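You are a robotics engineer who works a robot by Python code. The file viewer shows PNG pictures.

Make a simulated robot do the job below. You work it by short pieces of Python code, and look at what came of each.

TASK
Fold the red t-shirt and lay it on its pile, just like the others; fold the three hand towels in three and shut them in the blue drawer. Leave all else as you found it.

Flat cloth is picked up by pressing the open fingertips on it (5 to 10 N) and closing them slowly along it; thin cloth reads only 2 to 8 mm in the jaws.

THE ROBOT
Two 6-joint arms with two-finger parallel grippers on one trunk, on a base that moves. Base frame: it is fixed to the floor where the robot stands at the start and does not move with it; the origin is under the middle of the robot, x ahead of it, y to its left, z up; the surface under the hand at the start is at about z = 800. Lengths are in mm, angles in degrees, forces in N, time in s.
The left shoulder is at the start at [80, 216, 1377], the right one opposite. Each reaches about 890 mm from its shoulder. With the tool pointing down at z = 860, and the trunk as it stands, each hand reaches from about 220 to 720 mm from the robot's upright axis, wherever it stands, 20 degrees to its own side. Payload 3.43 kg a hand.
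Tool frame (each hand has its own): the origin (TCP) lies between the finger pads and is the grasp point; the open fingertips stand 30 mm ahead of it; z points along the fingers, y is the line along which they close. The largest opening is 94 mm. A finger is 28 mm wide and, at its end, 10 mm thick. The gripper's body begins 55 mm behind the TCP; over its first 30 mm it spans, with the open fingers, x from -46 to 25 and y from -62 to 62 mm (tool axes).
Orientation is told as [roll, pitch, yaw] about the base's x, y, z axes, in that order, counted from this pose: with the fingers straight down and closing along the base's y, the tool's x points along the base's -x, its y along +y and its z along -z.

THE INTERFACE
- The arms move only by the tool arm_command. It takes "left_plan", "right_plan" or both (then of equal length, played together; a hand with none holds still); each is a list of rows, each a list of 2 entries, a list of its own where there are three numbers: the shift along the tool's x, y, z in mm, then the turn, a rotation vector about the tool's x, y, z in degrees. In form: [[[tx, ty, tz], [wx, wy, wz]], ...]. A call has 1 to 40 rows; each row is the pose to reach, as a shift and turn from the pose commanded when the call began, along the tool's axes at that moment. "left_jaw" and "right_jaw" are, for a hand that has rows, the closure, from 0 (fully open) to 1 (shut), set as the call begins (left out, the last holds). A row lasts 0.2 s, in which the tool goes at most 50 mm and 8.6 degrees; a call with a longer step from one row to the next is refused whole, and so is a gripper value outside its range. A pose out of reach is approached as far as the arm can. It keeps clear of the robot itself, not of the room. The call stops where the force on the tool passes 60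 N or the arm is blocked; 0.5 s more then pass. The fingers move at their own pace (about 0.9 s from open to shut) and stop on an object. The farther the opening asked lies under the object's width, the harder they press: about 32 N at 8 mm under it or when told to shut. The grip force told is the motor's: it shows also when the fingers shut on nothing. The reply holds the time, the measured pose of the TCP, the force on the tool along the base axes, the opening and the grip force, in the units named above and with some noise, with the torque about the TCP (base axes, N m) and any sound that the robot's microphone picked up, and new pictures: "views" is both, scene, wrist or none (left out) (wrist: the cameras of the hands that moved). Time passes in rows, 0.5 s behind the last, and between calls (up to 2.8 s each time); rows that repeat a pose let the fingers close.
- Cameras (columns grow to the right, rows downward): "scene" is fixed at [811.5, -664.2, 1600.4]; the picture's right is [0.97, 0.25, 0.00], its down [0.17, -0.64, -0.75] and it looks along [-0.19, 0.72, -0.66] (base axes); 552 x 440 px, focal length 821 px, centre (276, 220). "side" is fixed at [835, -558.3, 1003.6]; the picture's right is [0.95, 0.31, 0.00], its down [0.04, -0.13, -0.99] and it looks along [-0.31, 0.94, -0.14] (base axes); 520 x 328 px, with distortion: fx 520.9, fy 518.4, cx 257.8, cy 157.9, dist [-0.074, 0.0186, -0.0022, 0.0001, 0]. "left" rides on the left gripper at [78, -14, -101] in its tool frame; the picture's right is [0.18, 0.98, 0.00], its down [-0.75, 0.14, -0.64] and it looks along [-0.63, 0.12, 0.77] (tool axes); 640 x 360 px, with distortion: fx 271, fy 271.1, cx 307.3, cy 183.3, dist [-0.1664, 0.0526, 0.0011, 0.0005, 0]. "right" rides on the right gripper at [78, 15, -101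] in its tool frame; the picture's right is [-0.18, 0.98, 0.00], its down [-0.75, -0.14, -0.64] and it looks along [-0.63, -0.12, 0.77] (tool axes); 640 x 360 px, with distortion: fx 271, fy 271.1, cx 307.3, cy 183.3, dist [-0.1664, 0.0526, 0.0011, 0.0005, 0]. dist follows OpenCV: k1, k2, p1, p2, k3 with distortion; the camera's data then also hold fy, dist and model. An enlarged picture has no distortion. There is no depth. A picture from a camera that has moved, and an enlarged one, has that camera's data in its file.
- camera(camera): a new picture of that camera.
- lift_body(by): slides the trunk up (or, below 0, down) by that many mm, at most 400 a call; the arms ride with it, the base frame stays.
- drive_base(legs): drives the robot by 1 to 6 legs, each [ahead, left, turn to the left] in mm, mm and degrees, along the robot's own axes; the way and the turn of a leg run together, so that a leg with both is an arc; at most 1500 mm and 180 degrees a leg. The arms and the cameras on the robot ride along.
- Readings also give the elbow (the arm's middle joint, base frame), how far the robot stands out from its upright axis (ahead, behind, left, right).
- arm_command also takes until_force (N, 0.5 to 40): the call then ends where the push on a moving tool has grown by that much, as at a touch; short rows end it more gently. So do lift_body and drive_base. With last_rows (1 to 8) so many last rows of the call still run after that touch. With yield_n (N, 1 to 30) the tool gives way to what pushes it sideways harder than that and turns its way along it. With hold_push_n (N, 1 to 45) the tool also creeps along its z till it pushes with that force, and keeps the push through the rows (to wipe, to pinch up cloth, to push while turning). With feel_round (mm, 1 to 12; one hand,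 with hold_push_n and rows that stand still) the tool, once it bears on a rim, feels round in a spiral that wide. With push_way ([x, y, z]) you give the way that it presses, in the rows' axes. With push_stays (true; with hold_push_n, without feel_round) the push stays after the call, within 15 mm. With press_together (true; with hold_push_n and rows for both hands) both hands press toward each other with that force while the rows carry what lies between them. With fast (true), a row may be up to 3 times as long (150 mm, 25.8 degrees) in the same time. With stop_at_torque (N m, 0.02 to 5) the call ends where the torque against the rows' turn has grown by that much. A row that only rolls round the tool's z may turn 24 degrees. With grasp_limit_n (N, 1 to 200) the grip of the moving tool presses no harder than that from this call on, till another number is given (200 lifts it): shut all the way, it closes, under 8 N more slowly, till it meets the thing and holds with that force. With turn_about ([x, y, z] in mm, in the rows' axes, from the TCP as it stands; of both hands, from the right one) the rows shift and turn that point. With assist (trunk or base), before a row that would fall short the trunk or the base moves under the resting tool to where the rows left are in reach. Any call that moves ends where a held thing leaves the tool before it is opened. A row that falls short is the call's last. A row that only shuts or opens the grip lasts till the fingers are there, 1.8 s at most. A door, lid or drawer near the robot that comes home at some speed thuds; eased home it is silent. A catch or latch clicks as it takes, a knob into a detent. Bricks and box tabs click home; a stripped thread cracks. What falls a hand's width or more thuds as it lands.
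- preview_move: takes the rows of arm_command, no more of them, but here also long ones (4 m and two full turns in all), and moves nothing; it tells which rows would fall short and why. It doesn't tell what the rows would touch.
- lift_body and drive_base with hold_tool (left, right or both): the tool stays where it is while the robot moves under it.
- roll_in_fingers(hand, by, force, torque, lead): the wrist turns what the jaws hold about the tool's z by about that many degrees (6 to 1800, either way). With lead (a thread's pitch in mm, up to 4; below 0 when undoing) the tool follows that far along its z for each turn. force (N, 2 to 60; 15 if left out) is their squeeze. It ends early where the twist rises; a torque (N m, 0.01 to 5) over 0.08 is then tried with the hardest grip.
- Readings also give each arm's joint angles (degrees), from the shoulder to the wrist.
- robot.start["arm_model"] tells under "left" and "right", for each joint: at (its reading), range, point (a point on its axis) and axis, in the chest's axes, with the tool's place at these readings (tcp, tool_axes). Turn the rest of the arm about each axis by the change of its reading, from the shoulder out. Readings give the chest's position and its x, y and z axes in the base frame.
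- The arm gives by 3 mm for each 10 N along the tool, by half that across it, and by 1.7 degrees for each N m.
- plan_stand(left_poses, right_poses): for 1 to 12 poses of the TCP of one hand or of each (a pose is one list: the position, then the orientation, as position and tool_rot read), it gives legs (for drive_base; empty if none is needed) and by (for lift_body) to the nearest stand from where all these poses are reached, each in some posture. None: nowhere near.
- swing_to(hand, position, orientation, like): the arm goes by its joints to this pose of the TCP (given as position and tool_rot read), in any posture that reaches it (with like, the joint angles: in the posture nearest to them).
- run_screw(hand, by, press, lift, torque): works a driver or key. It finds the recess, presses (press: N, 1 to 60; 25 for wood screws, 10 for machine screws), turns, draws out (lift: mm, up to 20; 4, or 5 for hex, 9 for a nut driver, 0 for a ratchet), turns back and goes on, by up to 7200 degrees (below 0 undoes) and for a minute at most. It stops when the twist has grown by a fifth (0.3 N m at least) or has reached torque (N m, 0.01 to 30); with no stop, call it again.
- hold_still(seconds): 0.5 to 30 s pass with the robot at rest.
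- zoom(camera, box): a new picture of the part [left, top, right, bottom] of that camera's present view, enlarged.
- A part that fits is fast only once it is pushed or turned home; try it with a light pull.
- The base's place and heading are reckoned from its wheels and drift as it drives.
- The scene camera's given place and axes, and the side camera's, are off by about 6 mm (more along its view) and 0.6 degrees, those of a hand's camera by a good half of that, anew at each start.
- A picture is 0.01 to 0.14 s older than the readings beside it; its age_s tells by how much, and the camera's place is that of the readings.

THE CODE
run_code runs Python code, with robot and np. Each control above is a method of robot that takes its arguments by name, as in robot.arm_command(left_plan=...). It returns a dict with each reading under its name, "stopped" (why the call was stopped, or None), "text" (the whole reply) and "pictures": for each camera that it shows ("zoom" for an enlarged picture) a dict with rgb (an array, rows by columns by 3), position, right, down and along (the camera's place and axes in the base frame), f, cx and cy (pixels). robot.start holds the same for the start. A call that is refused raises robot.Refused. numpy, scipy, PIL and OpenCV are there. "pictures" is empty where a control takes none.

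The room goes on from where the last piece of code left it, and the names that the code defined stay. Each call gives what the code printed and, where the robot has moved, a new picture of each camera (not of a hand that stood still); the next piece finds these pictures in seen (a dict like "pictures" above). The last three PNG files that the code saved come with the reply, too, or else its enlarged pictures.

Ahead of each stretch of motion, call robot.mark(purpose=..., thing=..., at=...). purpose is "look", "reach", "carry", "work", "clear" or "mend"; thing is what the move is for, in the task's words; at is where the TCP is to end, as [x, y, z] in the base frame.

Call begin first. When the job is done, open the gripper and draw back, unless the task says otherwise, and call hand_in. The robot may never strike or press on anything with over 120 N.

Request:
begin()

```text
The code runs in /workdir/runs/start0.
clock: 0.0
left_position: [436.4, 232.7, 911.8]
left_tool_rot: [0.0, 0.0, 0.0]
left_wrist_force: [0.0, 0.0, 0.0]
left_torque: [0.0, 0.0, 0.0]
left_width: 94.0
left_grip_force: 0.1
left_joint angles: [2.7, 2.6, 0.0, 112.4, 0.0, -115.0, -2.8]
left_elbow: [133.0, 218.0, 1016.0]
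right_position: [575.8, -102.4, 911.9]
right_tool_rot: [0.0, 0.0, 0.0]
right_wrist_force: [0.0, 0.0, 0.0]
right_torque: [0.0, 0.0, 0.0]
right_width: 94.0
right_grip_force: 0.1
right_joint angles: [-12.9, 26.1, 0.0, 79.5, 0.0, -105.6, 12.9]
right_elbow: [268.0, -173.0, 1067.0]
trunk travel left (down, up): [-708.0, 132.0]
robot x, y, heading: [-0.7, -0.6, -0.1]
stands out: [620.0, 330.0, 300.0, 300.0]
chest position: [0.3, 0.0, 1376.6]
chest axes: [[1.0, 0.0, -0.0002], [0.0, 1.0, 0.0], [0.0002, 0.0, 1.0]]
at 0 s; pictures: scene, right, left, side
```

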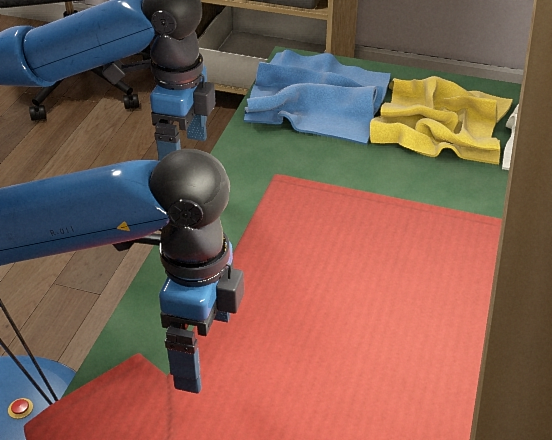

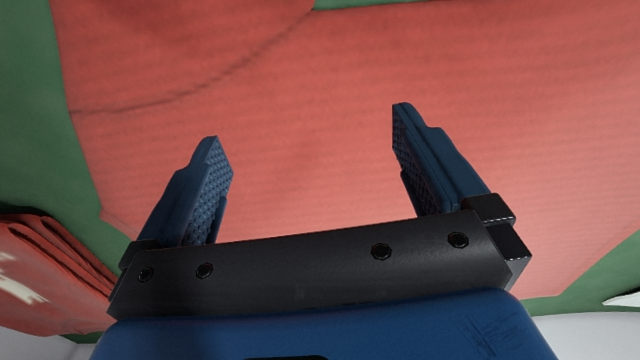

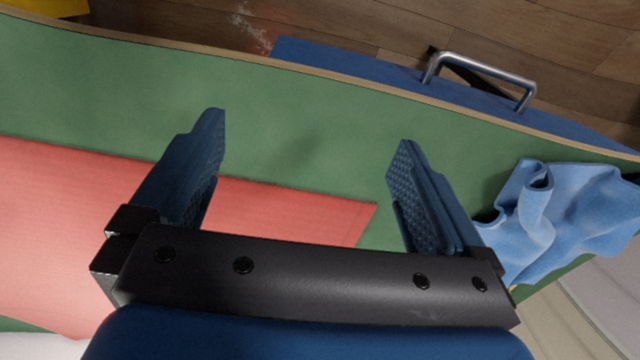

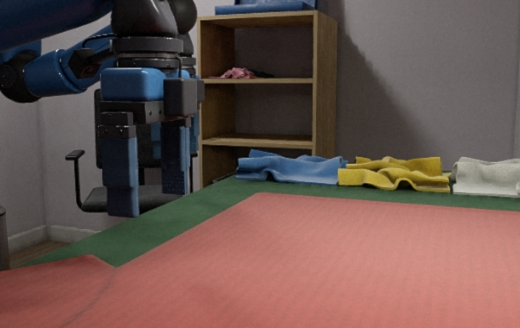

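```python
import numpy as np, cv2
from PIL import Image
s=robot.start
for k,v in s.items():
    if k not in('pictures','text'): print(k, v)
for k,p in s['pictures'].items():
    print(k,{a:(b if a!='rgb' else b.shape) for a,b in p.items()})
    Image.fromarray(p['rgb']).resize((p['rgb'].shape[1]*2,p['rgb'].shape[0]*2),Image.LANCZOS).save(f'start_{k}.png') if k!='side' else None
print([m for m in dir(robot) if not m.startswith('_')])
```

```text
stopped None
clock 0.0
left_position [436.4, 232.7, 911.8]
left_tool_rot [0.0, 0.0, 0.0]
left_wrist_force [0.0, 0.0, 0.0]
left_torque [0.0, 0.0, 0.0]
left_width 94.0
left_grip_force 0.1
left_joint angles [2.7, 2.6, 0.0, 112.4, 0.0, -115.0, -2.8]
left_elbow [133.0, 218.0, 1016.0]
right_position [575.8, -102.4, 911.9]
right_tool_rot [0.0, 0.0, 0.0]
right_wrist_force [0.0, 0.0, 0.0]
right_torque [0.0, 0.0, 0.0]
right_width 94.0
right_grip_force 0.1
right_joint angles [-12.9, 26.1, 0.0, 79.5, 0.0, -105.6, 12.9]
right_elbow [268.0, -173.0, 1067.0]
trunk travel left (down, up) [-708.0, 132.0]
robot x, y, heading [-0.7, -0.6, -0.1]
stands out [620.0, 330.0, 300.0, 300.0]
chest position [0.3, 0.0, 1376.6]
chest axes [[1.0, 0.0, -0.0002], [0.0, 1.0, 0.0], [0.0002, 0.0, 1.0]]
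arm_model {'left': {'at': [2.73, 2.57, 0.0, 112.44, -0.01, -115.02, -2.76], 'range': [[-107.0, 107.0], [-66.0, 124.0], [0.0, 0.0], [2.0, 147.0], [-164.0, 164.0], [-115.0, 115.0], [-172.0, 172.0]], 'point': [[79.7, 215.6, 102.1], [79.7, 215.6, 0.2], [84.6, 215.8, -108.4], [132.9, 218.1, -360.2], [240.5, 223.3, -350.7], [436.0, 232.6, -259.4], [436.0, 232.6, -329.4]], 'axis': [[-0.0002, 0.0, 1.0], [0.0477, -0.9989, 0.0], [0.0, 0.0, 0.0], [0.0477, -0.9989, 0.0], [-0.9051, -0.0432, -0.423], [0.0478, -0.9989, -0.0002], [-0.0001, -0.0002, 1.0]], 'slides': [False, False, False, False, False, False, False], 'tcp': [436.0, 232.6, -464.4], 'tool_axes': [[-1.0, 0.0003, -0.0001], [0.0003, 1.0, 0.0002], [0.0001, 0.0002, -1.0]]}, 'right': {'at': [-12.87, 26.07, 0.0, 79.53, -0.02, -105.59, 12.9], 'range': [[-107.0, 107.0], [-66.0, 124.0], [0.0, 0.0], [2.0, 147.0], [-164.0, 164.0], [-115.0, 115.0], [-172.0, 172.0]], 'point': [[79.7, -215.7, 102.1], [79.7, -215.7, 0.2], [126.3, -205.0, -97.4], [267.4, -172.8, -309.0], [372.6, -148.8, -317.3], [575.3, -102.4, -259.2], [575.3, -102.4, -329.2]], 'axis': [[0.0002, 0.0, -1.0], [0.2228, -0.9749, 0.0], [0.0, 0.0, 0.0], [0.2228, -0.9749, 0.0], [0.9389, 0.2146, 0.2691], [0.2227, -0.9749, 0.0003], [0.0004, -0.0002, -1.0]], 'slides': [False, False, False, False, False, False, False], 'tcp': [575.4, -102.5, -464.2], 'tool_axes': [[-1.0, 0.0005, -0.0004], [0.0005, 1.0, -0.0002], [0.0004, -0.0002, -1.0]]}}
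scene {'position': array([ 811.5, -664.2, 1600.4]), 'right': array([0.9675, 0.253 , 0.    ]), 'down': array([ 0.168 , -0.6425, -0.7477]), 'along': array([-0.1892,  0.7234, -0.6641]), 'f': 821.1, 'cx': 276.0, 'cy': 220.0, 'age_s': 0.055, 'rgb': (440, 552, 3)}
right {'position': array([ 496.9,  -86.8, 1012.9]), 'right': array([ 1.842e-01,  9.829e-01, -1.000e-04]), 'down': array([ 0.7537, -0.1413,  0.6417]), 'along': array([ 0.6308, -0.1183, -0.7669]), 'f': 271.0, 'cx': 307.3, 'cy': 183.3, 'fy': 271.1, 'dist': array([-0.1664,  0.0526,  0.0011,  0.0005,  0.    ]), 'model': 'radial', 'age_s': 0.051, 'rgb': (360, 640, 3)}
left {'position': array([ 358.3,  218.4, 1012.5]), 'right': array([-1.842e-01,  9.829e-01,  5.000e-04]), 'down': array([0.7539, 0.1409, 0.6417]), 'along': array([ 0.6307,  0.1186, -0.7669]), 'f': 271.0, 'cx': 307.3, 'cy': 183.3, 'fy': 271.1, 'dist': array([-0.1664,  0.0526,  0.0011,  0.0005,  0.    ]), 'model': 'radial', 'age_s': 0.034, 'rgb': (360, 640, 3)}
side {'position': array([ 835. , -558.3, 1003.6]), 'right': array([0.9512, 0.3087, 0.    ]), 'down': array([ 0.0429, -0.1324, -0.9903]), 'along': array([-0.3057,  0.9419, -0.1391]), 'f': 520.9, 'cx': 257.8, 'cy': 157.9, 'fy': 518.4, 'dist': array([-0.074 ,  0.0186, -0.0022,  0.0001,  0.    ]), 'model': 'radial', 'age_s': 0.114, 'rgb': (328, 520, 3)}
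['Refused', 'start']
at 0 s; pictures: start_scene.png, start_right.png, start_left.png
```

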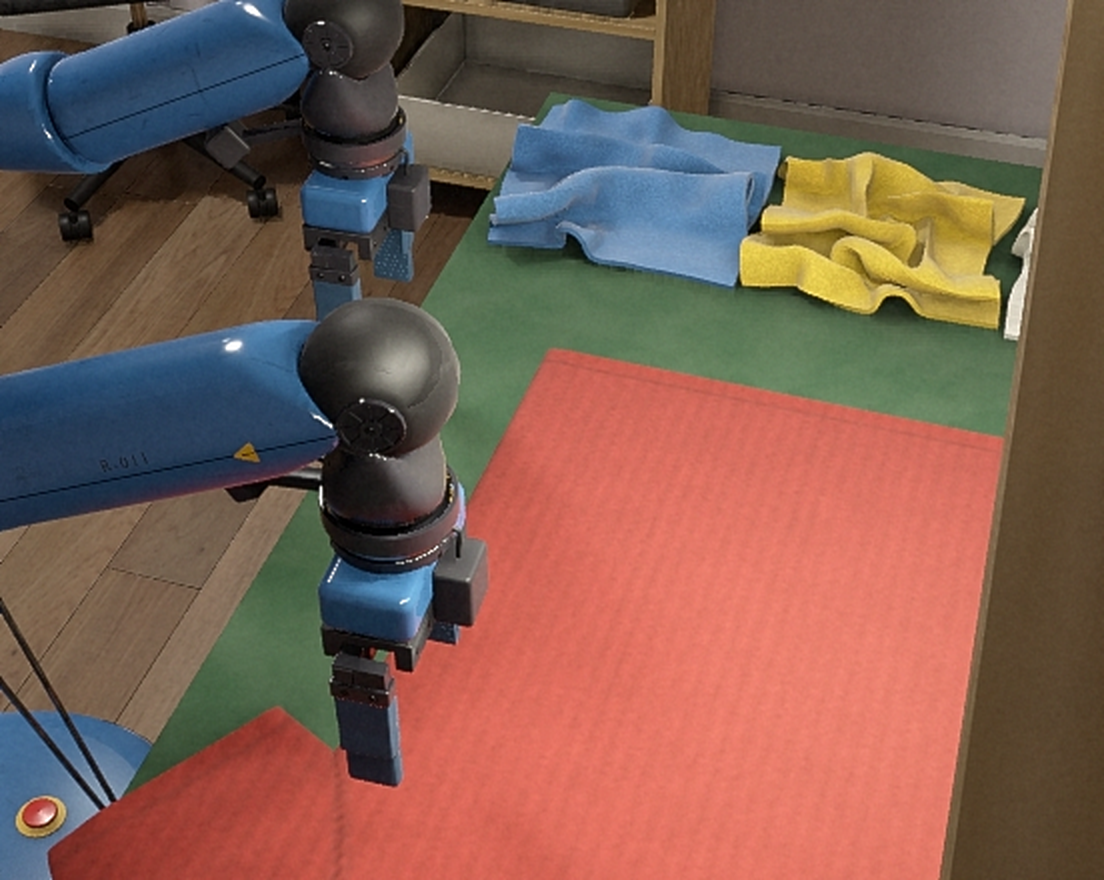

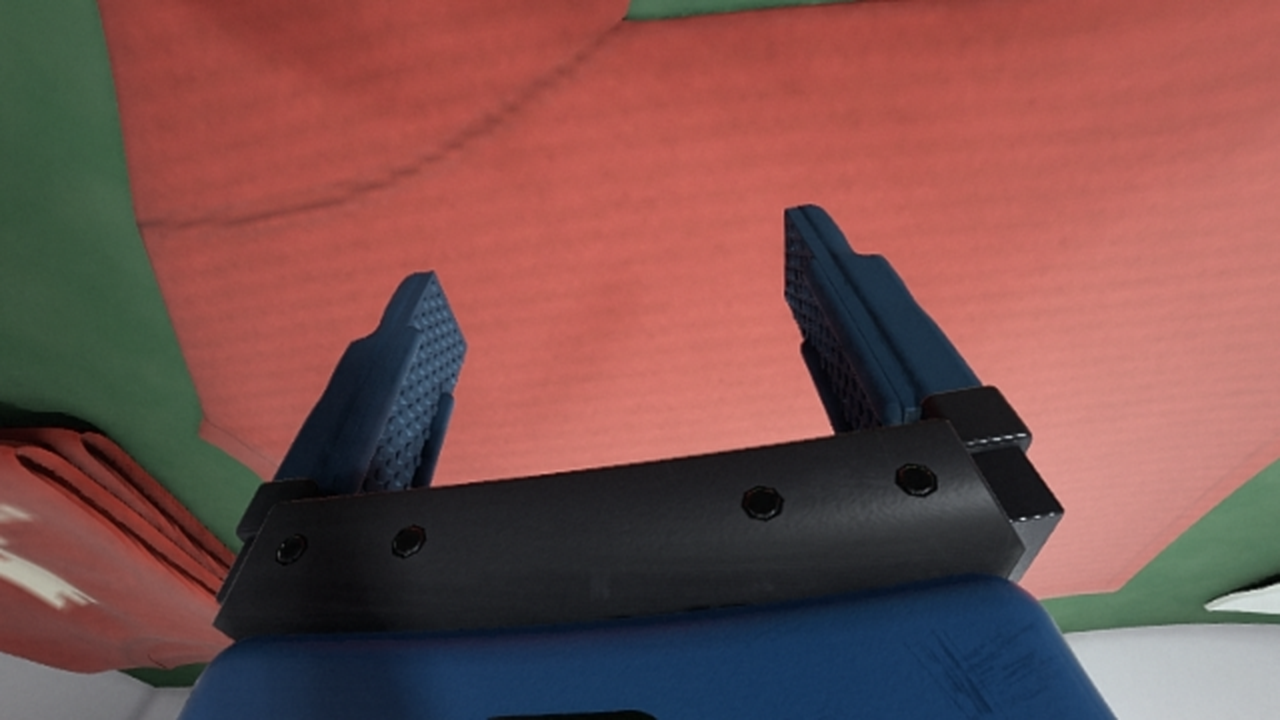

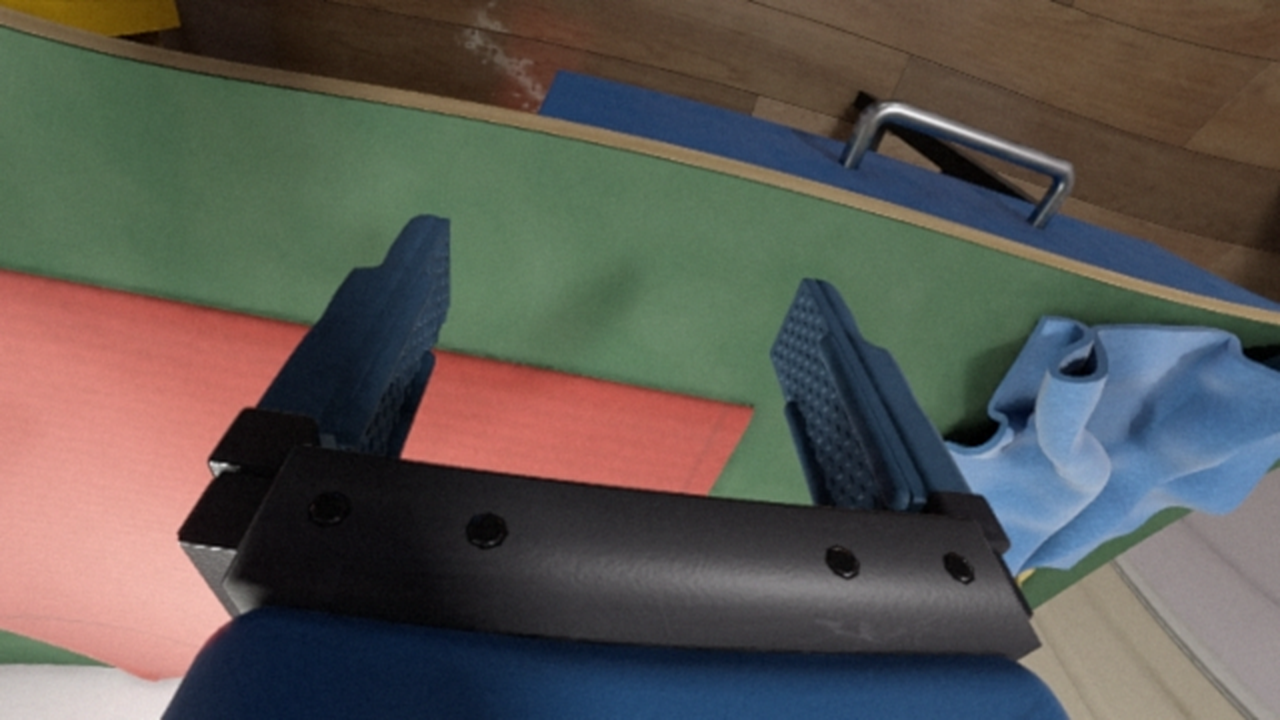

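```python
from scipy.spatial.transform import Rotation as Rot
from PIL import ImageDraw
def camK(p):
    return np.array([[p['f'],0,p['cx']],[0,p.get('fy',p['f']),p['cy']],[0,0,1.]]), np.array(p.get('dist',np.zeros(5)),float)
def camR(p): return np.array([p['right'],p['down'],p['along']],float)
def proj(p,P):
    P=np.asarray(P,float); sh=P.shape[:-1]
    Q=(P.reshape(-1,3)-p['position'])@camR(p).T
    K,d=camK(p)
    z=Q[:,2]; x=Q[:,0]/z; y=Q[:,1]/z
    r2=x*x+y*y
    k=1+d[0]*r2+d[1]*r2**2+d[4]*r2**3
    xd=x*k+2*d[2]*x*y+d[3]*(r2+2*x*x); yd=y*k+d[2]*(r2+2*y*y)+2*d[3]*x*y
    u=K[0,0]*xd+K[0,2]; v=K[1,1]*yd+K[1,2]
    bad=(z<=1)|(r2>4)
    u[bad]=-1e4; v[bad]=-1e4
    return np.stack([u,v],-1).reshape(*sh,2)
def ray(p,u,v):
    K,d=camK(p)
    xy=cv2.undistortPointsIter(np.array([[[u,v]]],float),K,d,None,None,(cv2.TERM_CRITERIA_COUNT|cv2.TERM_CRITERIA_EPS,100,1e-9))[0,0]
    r=np.array([xy[0],xy[1],1])@camR(p); return r/np.linalg.norm(r)
def bp(p,u,v,z=800):
    r=ray(p,u,v); o=np.array(p['position'],float); return o+r*(z-o[2])/r[2]
def tri(obs):
    A=np.zeros((3,3)); b=np.zeros(3)
    for p,u,v in obs:
        r=ray(p,u,v); M=np.eye(3)-np.outer(r,r); A+=M; b+=M@p['position']
    X=np.linalg.solve(A,b)
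    return X,[float(np.linalg.norm(np.cross(ray(p,u,v),X-p['position']))) for p,u,v in obs]
def top(p,xr=(250,1350),yr=(-800,900),z=800,sc=0.7,grid=100,name=None):
    # picture: up = +x, left = +y
    W=int((yr[1]-yr[0])*sc); H=int((xr[1]-xr[0])*sc)
    yy=yr[1]-(np.arange(W)+.5)/sc; xx=xr[1]-(np.arange(H)+.5)/sc
    Y,X=np.meshgrid(yy,xx)
    uv=proj(p,np.stack([X,Y,np.full_like(X,z)],-1)).astype(np.float32)
    im=cv2.remap(p['rgb'],uv[...,0],uv[...,1],cv2.INTER_CUBIC)
    im=Image.fromarray(im)
    if grid:
        d=ImageDraw.Draw(im,'RGBA')
        for x in range(int(np.ceil(xr[0]/grid))*grid,int(xr[1])+1,grid):
            r=(xr[1]-x)*sc; d.line([(0,r),(W,r)],fill=(255,255,255,70)); d.text((2,r-11),str(x),fill=(255,255,0,255))
        for y in range(int(np.ceil(yr[0]/grid))*grid,int(yr[1])+1,grid):
            c=(yr[1]-y)*sc; d.line([(c,0),(c,H)],fill=(255,255,255,70)); d.text((c+2,H-12),str(y),fill=(255,255,0,255))
    if name: im.save(name)
    return im
P0=s['pictures']
top(P0['scene'],name='t_scene.png');top(P0['right'],name='t_right.png');top(P0['left'],name='t_left.png')
```

```text
at 0 s; pictures: t_scene.png, t_right.png, t_left.png
```

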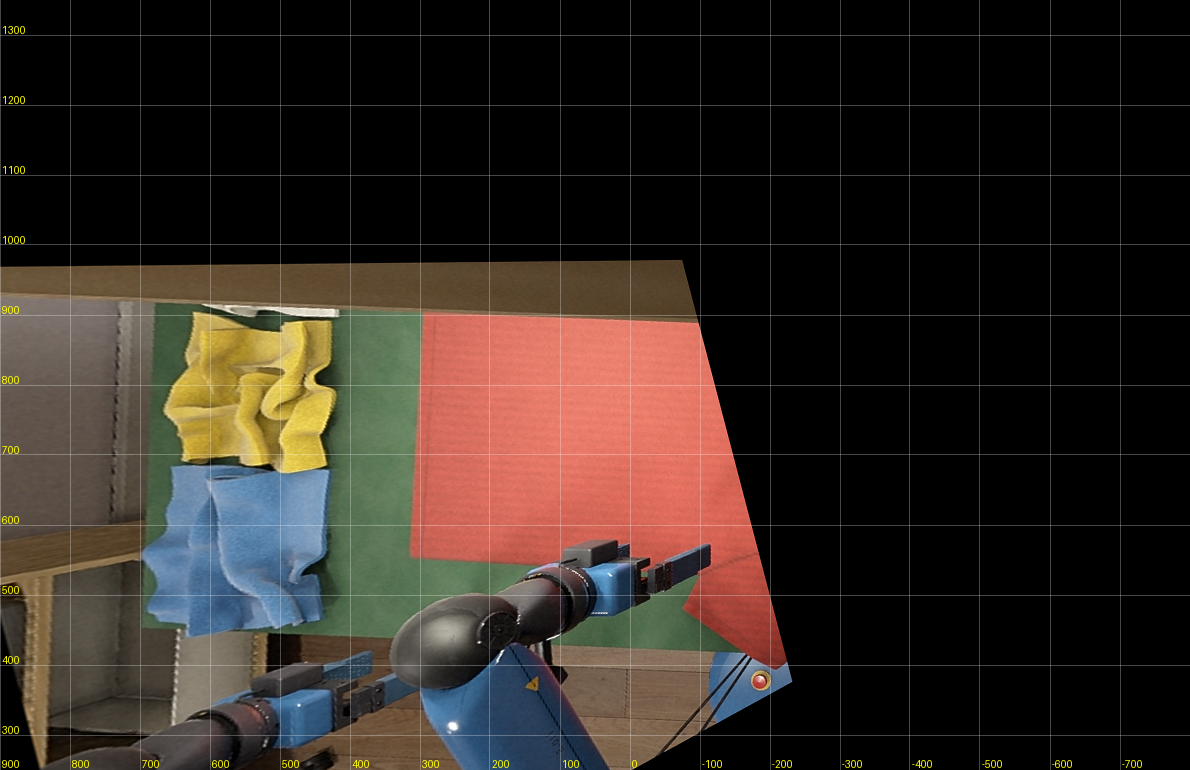

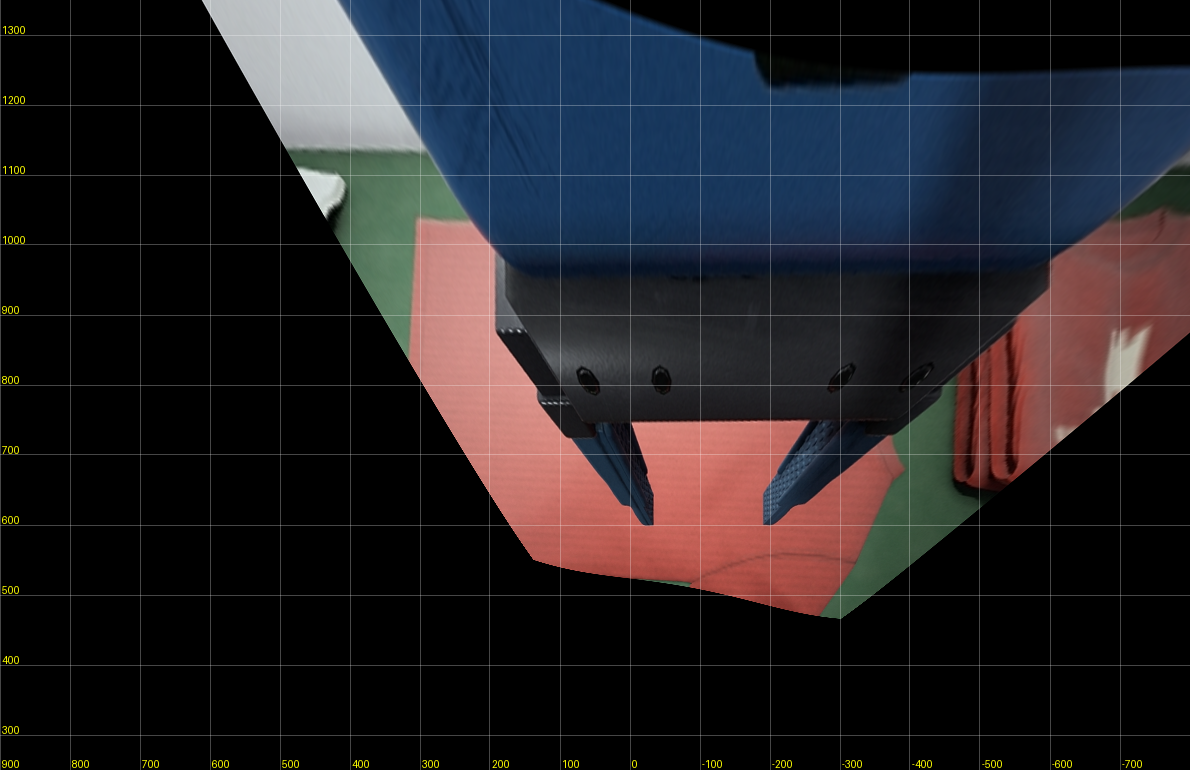

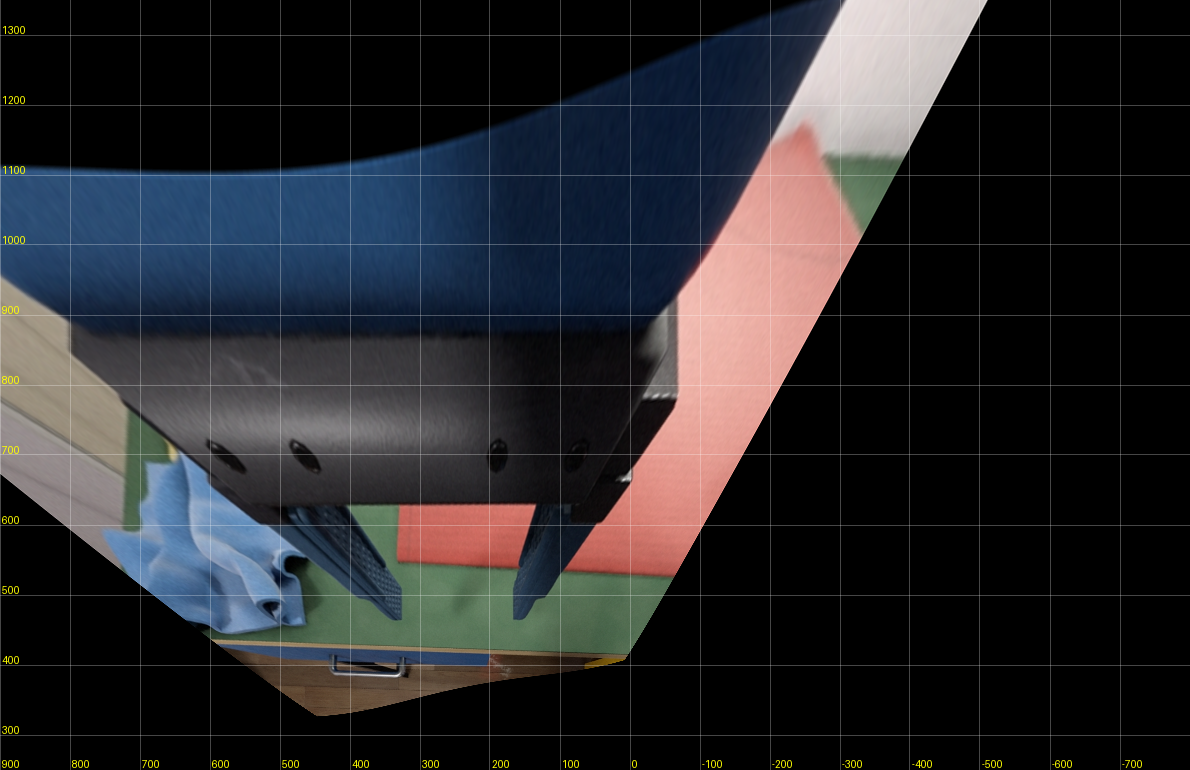

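```python
def zm(cam,box,name=None,rot=False):
    r=robot.zoom(camera=cam,box=list(box)); p=r['pictures']['zoom']
    if name:
        im=Image.fromarray(p['rgb'])
        if rot: im=im.rotate(180)
        im.save(name)
    return p
z1=zm('right',[0,180,200,360],'z1.png',True)
z2=zm('side',[220,120,520,220],'z2.png')
z3=zm('scene',[230,30,530,190],'z3.png')
print(z1['rgb'].shape,z2['rgb'].shape,z3['rgb'].shape)
```

```text
(358, 640, 3) (327, 520, 3) (440, 552, 3)
at 0 s; pictures: z1.png, z2.png, z3.png
```

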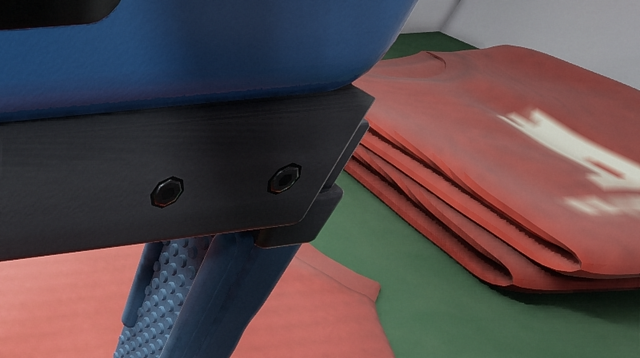

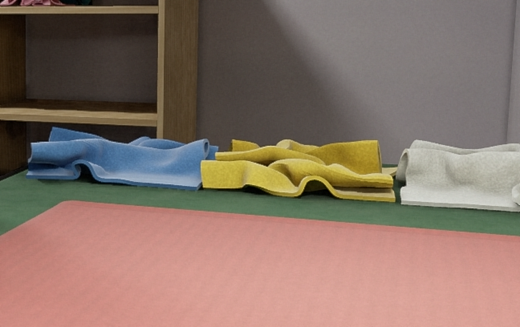

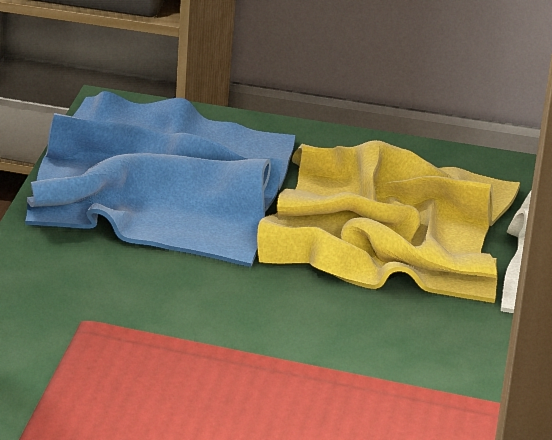

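```python
from scipy.spatial.transform import Slerp
from scipy.interpolate import PchipInterpolator
R0=np.diag([-1.,1,-1])
def Rm(rpy): return Rot.from_euler('xyz',rpy,degrees=True).as_matrix()@R0
def rpy(R): return Rot.from_matrix(R@R0.T).as_euler('xyz',degrees=True)
ST={'last':robot.start}
def cur(h):
    r=ST['last']; return np.array(r[h+'_position'],float), Rm(r[h+'_tool_rot'])
def torows(h,poses,base=None):
    p0,Rr=base if base is not None else cur(h)
    return [[[float(x) for x in Rr.T@(np.asarray(p)-p0)],[float(x) for x in Rot.from_matrix(Rr.T@R).as_rotvec(degrees=True)]] for p,R in poses]
def asR(o): 
    o=np.asarray(o,float); return o if o.shape==(3,3) else Rm(o)
def dense(h,wps,smooth=True,base=None):
    p0,Rr=base if base is not None else cur(h)
    P=[p0]+[np.array(w[0],float) for w in wps]; Rs=[Rr]
    for w in wps: Rs.append(asR(w[1]) if w[1] is not None else Rs[-1])
    return np.array(P),Rot.from_matrix(np.array(Rs))
def plan(wl=None,wr=None,step=42,ang=7.5,nmin=1,smooth=True):
    # both lists of equal length: waypoints are passed together
    D={h:dense(h,w) for h,w in (('left',wl),('right',wr)) if w}
    n=len(next(iter(D.values()))[0])
    seg=np.zeros(n-1)
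    for P,Rs in D.values():
        seg=np.maximum(seg,np.maximum(np.linalg.norm(np.diff(P,axis=0),axis=1)/step,np.degrees((Rs[:-1].inv()*Rs[1:]).magnitude())/ang))
    seg=np.maximum(seg,1e-3); t=np.r_[0,np.cumsum(seg)]
    tt=np.linspace(0,t[-1],800); F={}
    for h,(P,Rs) in D.items():
        f=PchipInterpolator(t,P) if (smooth and n>2) else (lambda x,P=P: np.stack([np.interp(x,t,P[:,i]) for i in range(3)],-1))
        F[h]=(f,Slerp(t,Rs))
    ds=np.zeros(799)
    for f,sl in F.values():
        Q=sl(tt); ds=np.maximum(ds,np.maximum(np.linalg.norm(np.diff(f(tt),axis=0),axis=1)/step,np.degrees((Q[:-1].inv()*Q[1:]).magnitude())/ang))
    S=np.r_[0,np.cumsum(ds+1e-9)]; N=max(nmin,int(np.ceil(S[-1]-1e-4)))
    ts=np.clip(np.interp(np.linspace(0,S[-1],N+1)[1:],S,tt),0,t[-1])
    return {h:list(zip(f(ts),sl(ts).as_matrix())) for h,(f,sl) in F.items()}
def show(r):
    o=f"t={r.get('clock')} stopped={r.get('stopped')}"
    for h in('left','right'):
        if h+'_position' in r: o+=f"\n {h}: p={r[h+'_position']} o={r[h+'_tool_rot']} F={r[h+'_wrist_force']} w={r[h+'_width']} g={r[h+'_grip_force']} q={r[h+'_joint angles']} el={r[h+'_elbow']}"
    o+=f"\n base={r.get('robot x, y, heading')} chest={r.get('chest position')}"
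    ex={k:v for k,v in r.items() if not k.startswith(('left_','right_')) and k not in('clock','stopped','text','pictures','robot x, y, heading','chest position','chest axes','stands out','trunk travel left (down, up)')}
    print(o, ex if ex else '')
def upd(r,quiet=False):
    d=dict(ST['last']); d.update({k:v for k,v in r.items()}); ST['last']=d
    if not quiet: show(r)
    return r
def run(pl,lj=None,rj=None,quiet=False,**kw):
    a={h+'_plan':torows(h,ps) for h,ps in pl.items()}
    if lj is not None: a['left_jaw']=lj
    if rj is not None: a['right_jaw']=rj
    return upd(robot.arm_command(**a,**kw),quiet)
def prev(pl):
    r=robot.preview_move(**{h+'_plan':torows(h,ps) for h,ps in pl.items()}); print(r['text']); return r
pl=plan([([470,230,1130],[0,-35,0])],[([540,-380,1100],[0,-25,-25])])
print(len(pl['left']))
r=prev(pl); print(r.keys())
```

```text
9
left hand would fall short: row 2, 3, 4, 5, 6, 7, 8, 9 (row 2: joint 5 at its end (1 is at the shoulder); short by 15.0 mm and 1.0 degrees; the last pose is in reach with the trunk moved by 50.0 mm; with assist the robot looks for a place from which the rows are in reach)
right hand would fall short: row 7, 8, 9 (row 7: joint 5 at its end (1 is at the shoulder); short by 26.0 mm and 2.0 degrees; the last pose is in reach with the trunk moved by 50.0 mm; with assist the robot looks for a place from which the rows are in reach)
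dict_keys(['stopped', 'text', 'left hand would fall short', 'right hand would fall short', 'pictures'])
at 0 s; pictures: scene, side
```

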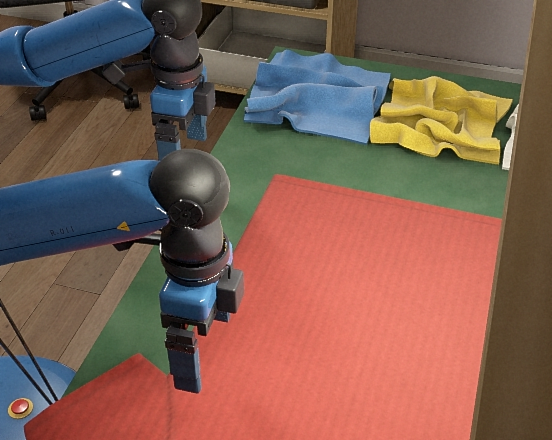

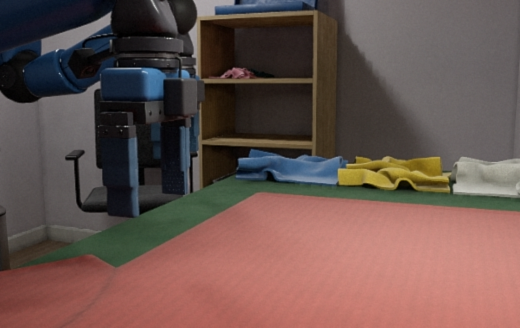

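```python
from scipy.optimize import least_squares
AM=robot.start['arm_model']
def fk(h,q,full=False):
    m=AM[h]; T=np.eye(4); pts=[]
    for i in range(7):
        ax=np.array(m['axis'][i]); pt=np.array(m['point'][i])
        pts.append(T[:3,:3]@pt+T[:3,3])
        if np.linalg.norm(ax)<.5: continue
        R=Rot.from_rotvec(ax/np.linalg.norm(ax)*np.radians(q[i]-m['at'][i])).as_matrix()
        A=np.eye(4); A[:3,:3]=R; A[:3,3]=pt-R@pt; T=T@A
    p=T[:3,:3]@np.array(m['tcp'])+T[:3,3]; R=T[:3,:3]@np.array(m['tool_axes']).T
    return (p,R,np.array(pts)) if full else (p,R)
IDX=[0,1,3,4,5,6]
def ik(h,p,o,base=None,cz=None,q0=None):
    r=ST['last']
    if base is None: base=r['robot x, y, heading']
    if cz is None: cz=r['chest position'][2]
    Rb=Rot.from_euler('z',base[2],degrees=True).as_matrix(); c=np.array([base[0],base[1],cz])
    pc=Rb.T@(np.asarray(p,float)-c); Rc=Rb.T@asR(o)
    rg=np.array(AM[h]['range'])[IDX]
    if q0 is None: q0=r[h+'_joint angles']
    x0=np.clip(np.array(q0,float)[IDX],rg[:,0]+.01,rg[:,1]-.01)
    def f(x):
        q=np.zeros(7); q[IDX]=x; pp,RR=fk(h,q)
        return np.r_[pp-pc,Rot.from_matrix(RR@Rc.T).as_rotvec(degrees=True)*5]
    so=least_squares(f,x0,bounds=(rg[:,0],rg[:,1]),xtol=1e-5,ftol=1e-6)
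    q=np.zeros(7); q[IDX]=so.x
    pts=fk(h,q,True)[2]@Rb.T+c
    return q,float(np.linalg.norm(so.fun)),pts
def chk(pl,base=None,cz=None,every=1,verbose=False,q0=None):
    for h,ps in pl.items():
        q=None if q0 is None else q0[h]; worst=0; out=[]
        for i,(p,R) in enumerate(ps):
            if i%every and i!=len(ps)-1: continue
            q,e,pts=ik(h,p,R,base,cz,q); out.append((i,e,q,pts))
            if verbose: print(h,i,np.round(p),np.round(rpy(asR(R))),'err',round(e,1),np.round(q),'el',np.round(pts[3]),'wr',np.round(pts[5]))
        Q=np.array([o[2] for o in out])
        print(h,'n',len(ps),'bad',[(o[0],round(o[1])) for o in out if o[1]>2],'qmin',np.round(Q.min(0)),'qmax',np.round(Q.max(0)),'el zmin',round(min(o[3][3][2] for o in out)))
np.set_printoptions(suppress=True,linewidth=170,precision=1)
pl=plan([([490,230,1100],[0,-45,0])],[([560,-380,1070],[0,-25,-25])])
chk(pl,verbose=True)
```

```text
left 0 [443. 232. 935.] [ 0. -6.  0.] err 0.0 [   3.    2.    0.  117.    0. -114.   -3.] el [ 128.  217. 1016.] wr [ 423.  232. 1139.]
left 1 [450. 232. 959.] [  0. -11.   0.] err 0.0 [   3.    1.    0.  122.    1. -112.   -3.] el [ 125.  217. 1015.] wr [ 410.  232. 1160.]
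left 2 [456. 232. 982.] [  0. -17.   0.] err 0.0 [   3.    1.    0.  126.    1. -111.   -3.] el [ 123.  217. 1015.] wr [ 397.  232. 1179.]
left 3 [ 463.  231. 1006.] [  0. -23.   0.] err 0.0 [   3.    1.    0.  130.    1. -109.   -2.] el [ 121.  217. 1015.] wr [ 385.  231. 1195.]
left 4 [ 470.  231. 1029.] [  0. -28.   0.] err 0.0 [   3.    1.    0.  134.    2. -106.   -2.] el [ 121.  217. 1015.] wr [ 373.  231. 1210.]
left 5 [ 477.  231. 1053.] [  0. -34.   0.] err 0.0 [   3.    1.    0.  137.    2. -104.   -2.] el [ 121.  217. 1015.] wr [ 363.  231. 1223.]
left 6 [ 483.  230. 1076.] [  0. -39.   0.] err 0.0 [   3.    1.    0.  139.    2. -101.   -2.] el [ 122.  217. 1015.] wr [ 353.  230. 1235.]
left 7 [ 490.  230. 1100.] [  0. -45.   0.] err 0.0 [  3.   1.   0. 142.   2. -98.  -2.] el [ 123.  217. 1015.] wr [ 345.  230. 1245.]
left n 8 bad [] qmin [   3.    1.    0.  117.    0. -114.   -3.] qmax [  3.   2.   0. 142.   2. -98.  -2.] el zmin 1015
right 0 [ 574. -137.  932.] [-1. -3. -3.] err 0.0 [ -10.   24.    0.   86.   -1. -107.   12.] el [ 257. -186. 1060.] wr [ 563. -134. 1136.]
right 1 [ 572. -172.  951.] [-1. -6. -6.] err 0.0 [  -6.   22.    0.   93.   -2. -109.   11.] el [ 248. -198. 1055.] wr [ 550. -166. 1155.]
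right 2 [ 570. -207.  971.] [-1. -9. -9.] err 0.0 [  -3.   21.    0.   98.   -3. -110.   10.] el [ 242. -209. 1052.] wr [ 538. -197. 1173.]
right 3 [ 568. -241.  991.] [ -1. -12. -12.] err 0.0 [   1.   20.    0.  103.   -4. -111.    9.] el [ 239. -220. 1050.] wr [ 526. -227. 1191.]
right 4 [ 566. -276. 1011.] [ -1. -16. -15.] err 0.0 [   5.   20.    0.  106.   -4. -111.    8.] el [ 237. -231. 1049.] wr [ 514. -257. 1208.]
right 5 [ 564. -311. 1030.] [ -1. -19. -18.] err 0.0 [   9.   20.    0.  109.   -4. -111.    7.] el [ 238. -243. 1050.] wr [ 503. -286. 1225.]
right 6 [ 562. -345. 1050.] [ -1. -22. -22.] err 0.0 [  13.   21.    0.  111.   -4. -111.    6.] el [ 240. -255. 1053.] wr [ 492. -315. 1240.]
right 7 [ 560. -380. 1070.] [  0. -25. -25.] err 0.0 [  17.   22.    0.  113.   -3. -110.    6.] el [ 243. -268. 1056.] wr [ 481. -343. 1256.]
right n 8 bad [] qmin [ -10.   20.    0.   86.   -4. -111.    6.] qmax [  17.   24.    0.  113.   -1. -107.   12.] el zmin 1049
at 0 s; pictures: none, as the robot has not moved
```

```python
robot.mark(purpose='look',thing='pile of red t-shirts and the room over the table',at=[560,-380,1070])
r=run(pl,views='both')
L1=r['pictures']
def big(p,name,k=2,rot=True):
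    im=Image.fromarray(p['rgb']); im=im.resize((im.width*k,im.height*k),Image.LANCZOS)
    (im.rotate(180) if rot else im).save(name)
big(L1['right'],'a.png'); big(L1['left'],'b.png'); top(L1['right'],yr=(-1200,500),name='c.png')
```

```text
t=2.2 stopped=None
 left: p=[490.3, 230.2, 1100.0] o=[0.3, -45.0, -0.3] F=[-1.7, 0.2, -1.1] w=94.0 g=0.1 q=[3.0, 1.0, 0.0, 141.7, 2.0, -97.7, -2.0] el=[123.0, 218.0, 1015.0]
 right: p=[559.3, -379.5, 1069.8] o=[0.0, -25.1, -24.9] F=[-2.2, 0.0, -1.3] w=94.0 g=0.1 q=[17.7, 22.2, 0.0, 113.4, -3.3, -110.5, 5.4] el=[243.0, -268.0, 1055.0]
 base=[-0.7, -0.6, -0.1] chest=[0.5, 0.4, 1376.6] {"left joints allow a turn about the tool's z of": [170.0, -170.0], "right joints allow a turn about the tool's z of": [160.0, -170.0]}
at 2 s; pictures: scene, right, left, side, a.png, b.png, c.png
```

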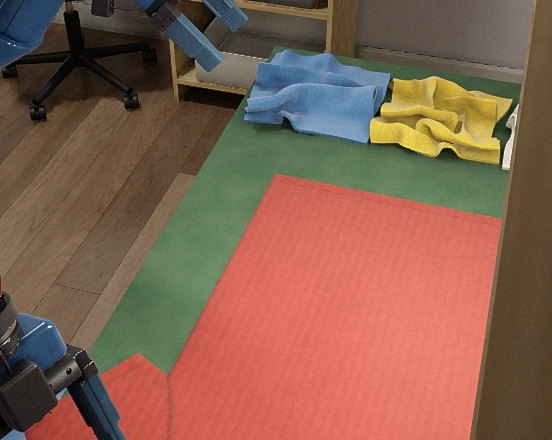

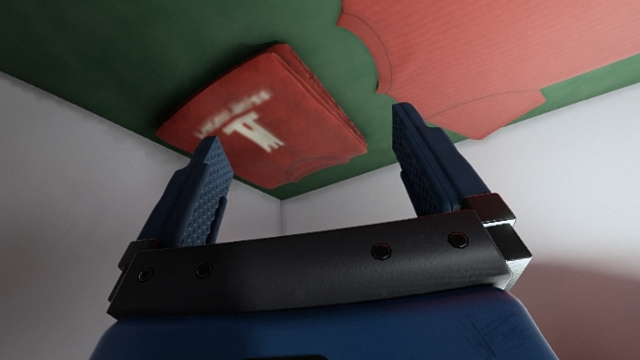

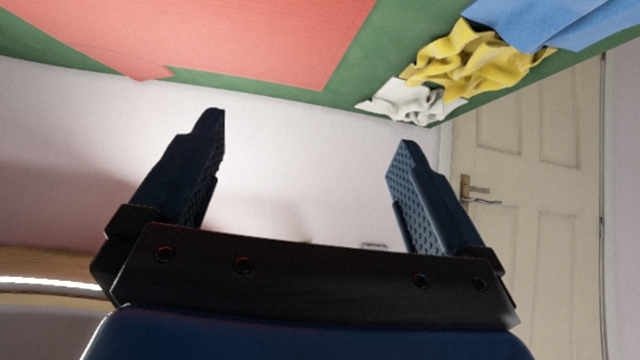

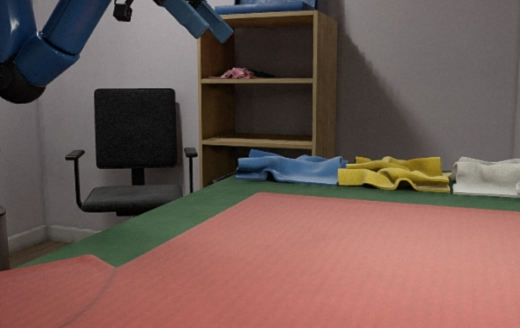

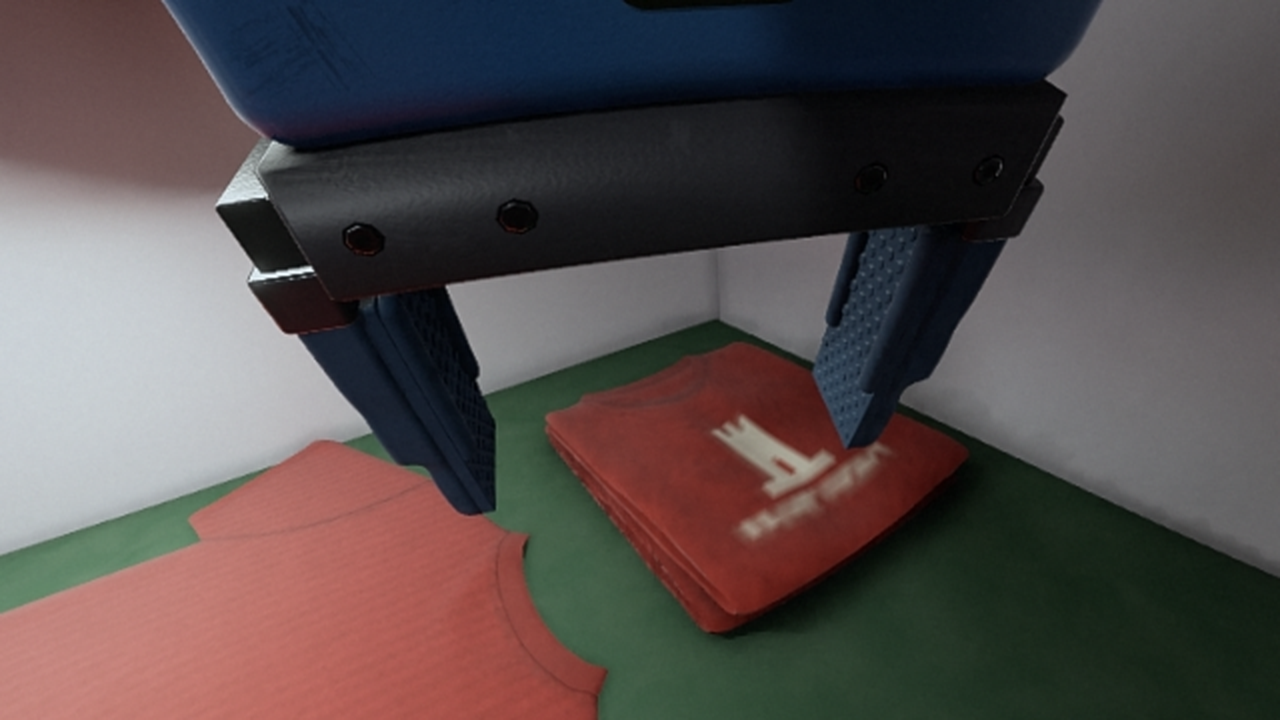

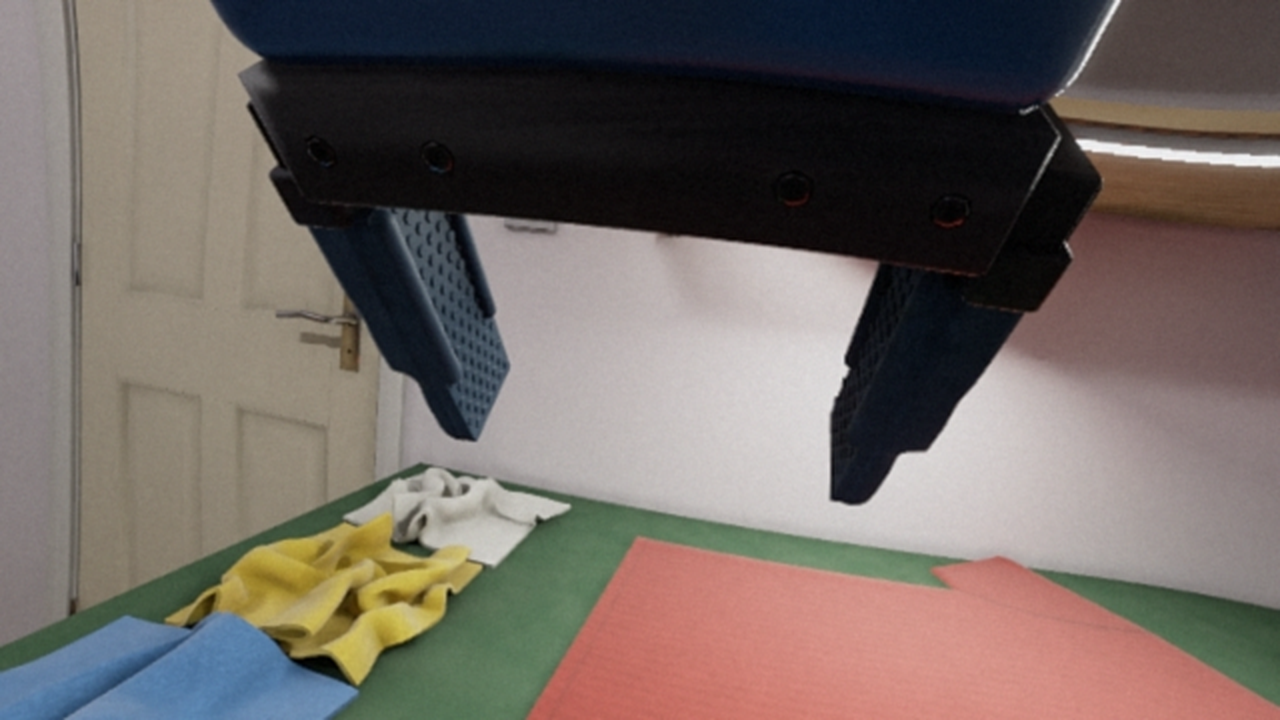

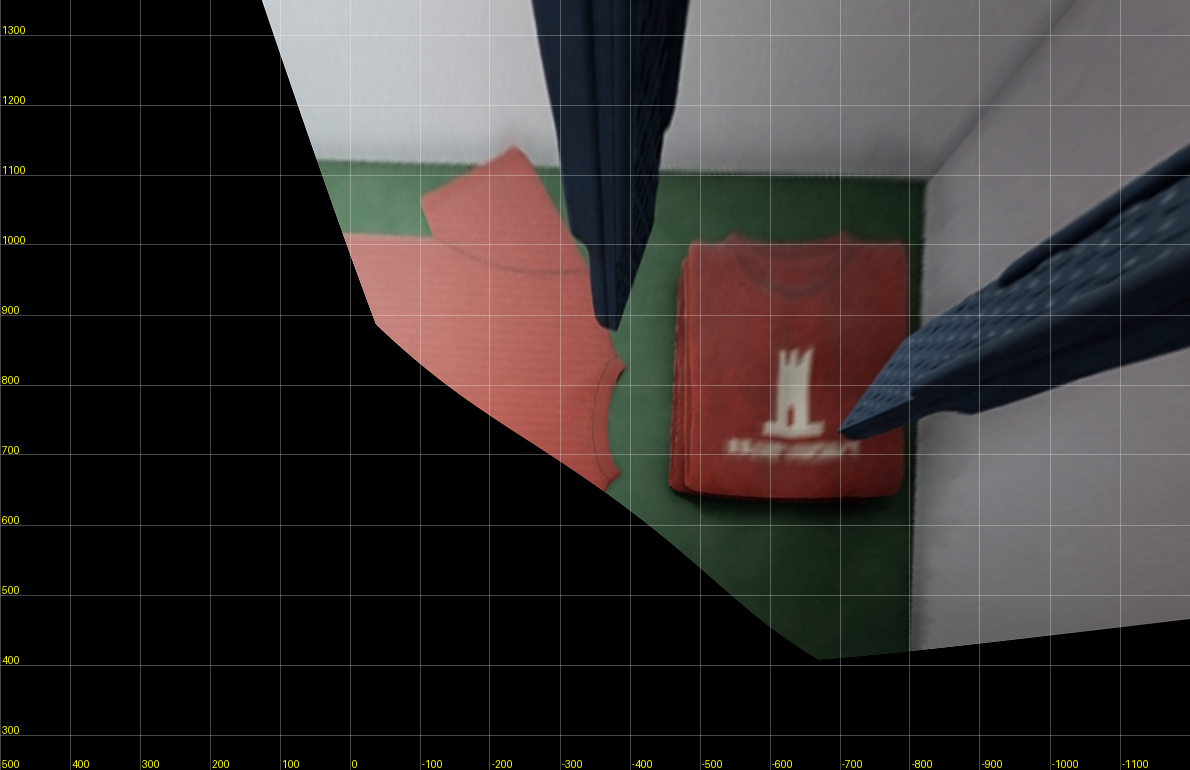

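```python
zp=zm('right',[140,20,400,210],'z1.png',True)
zp2=zm('right',[270,30,390,170],'z2.png',True)
zt=zm('left',[340,0,640,150],'z3.png',True)
for uv in [(0,246),(50,246),(90,253),(0,292),(50,293),(95,298),(0,303),(100,311)]:
    r_=ray(L1['left'],*uv); o=L1['left']['position']
    print(uv,[np.round(o+r_*(x-o[0])/r_[0]) for x in (820,850,1120)])
print(bp(L1['right'],281,200),bp(L1['right'],0,72),bp(L1['right'],640,86),bp(L1['left'],428,128),bp(L1['left'],0,55))
```

```text
(0, 246) [array([ 820., -221., 1244.]), array([ 850., -250., 1252.]), array([1120., -509., 1327.])]
(50, 246) [array([ 820., -147., 1236.]), array([ 850., -171., 1243.]), array([1120., -386., 1314.])]
(90, 253) [array([ 820.,  -78., 1238.]), array([ 850.,  -97., 1246.]), array([1120., -271., 1318.])]
(0, 292) [array([ 820., -204., 1315.]), array([ 850., -231., 1328.]), array([1120., -480., 1445.])]
(50, 293) [array([ 820., -133., 1311.]), array([ 850., -156., 1324.]), array([1120., -363., 1440.])]
(95, 298) [array([ 820.,  -59., 1311.]), array([ 850.,  -77., 1323.]), array([1120., -239., 1439.])]
(0, 303) [array([ 820., -199., 1331.]), array([ 850., -227., 1345.]), array([1120., -472., 1473.])]
(100, 311) [array([ 820.,  -48., 1331.]), array([ 850.,  -65., 1345.]), array([1120., -221., 1472.])]
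[1092.1 -823.   800. ] [ 420.2 -802.7  800. ] [1140.6   54.9  800. ] [1155.4  689.3  800. ] [1114.6 -615.2  800. ]
at 2 s; pictures: z1.png, z2.png, z3.png
```

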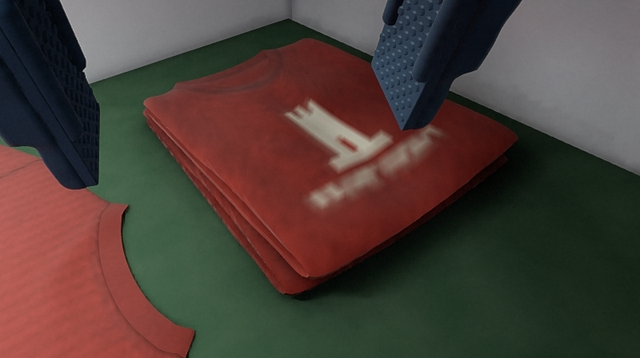

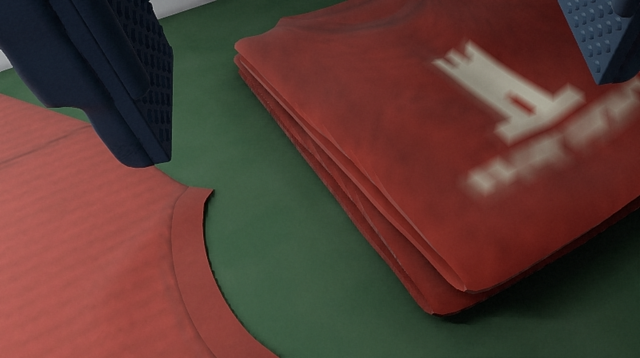

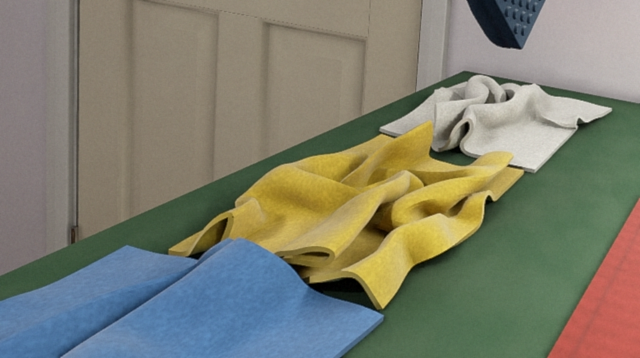

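```python
def rr(p,u,v): return (p,p['rgb'].shape[1]-1-u,p['rgb'].shape[0]-1-v)
for a,b in [((500,115),(284,112)),((588,176),(328,163)),((581,270),(309,277)),((505,46),(305,39)),((380,290),(194,329)),((513,283),(287,294))]:
    print(tri([rr(z1,*a),rr(zp,*b)]))
top(zp,xr=(560,1120),yr=(-860,-340),z=828,sc=1.6,grid=50,name='a.png')
top(L1['left'],xr=(400,1200),yr=(-500,760),z=800,sc=0.95,grid=100,name='b.png')
top(robot.camera(camera='scene')['pictures']['scene'],xr=(350,1000),yr=(-260,760),z=800,sc=1.2,grid=100,name='c.png')
```

```text
(array([ 807.4, -581.2,  838.9]), [0.8943361430392723, 0.8943361430391281])
(array([ 715.3, -559.4,  837.9]), [1.8647520913652464, 1.864752091365215])
(array([ 637.2, -465.7,  833.7]), [1.647410166206819, 1.6474101662066327])
(array([ 944.9, -732. ,  836.8]), [2.4852895196407014, 2.4852895196408364])
(array([ 673.3, -387. ,  801.2]), [0.45243059079588316, 0.45243059079610726])
(array([ 649.3, -453.3,  813.8]), [2.608688284940537, 2.608688284940463])
at 2 s; pictures: a.png, b.png, c.png
```

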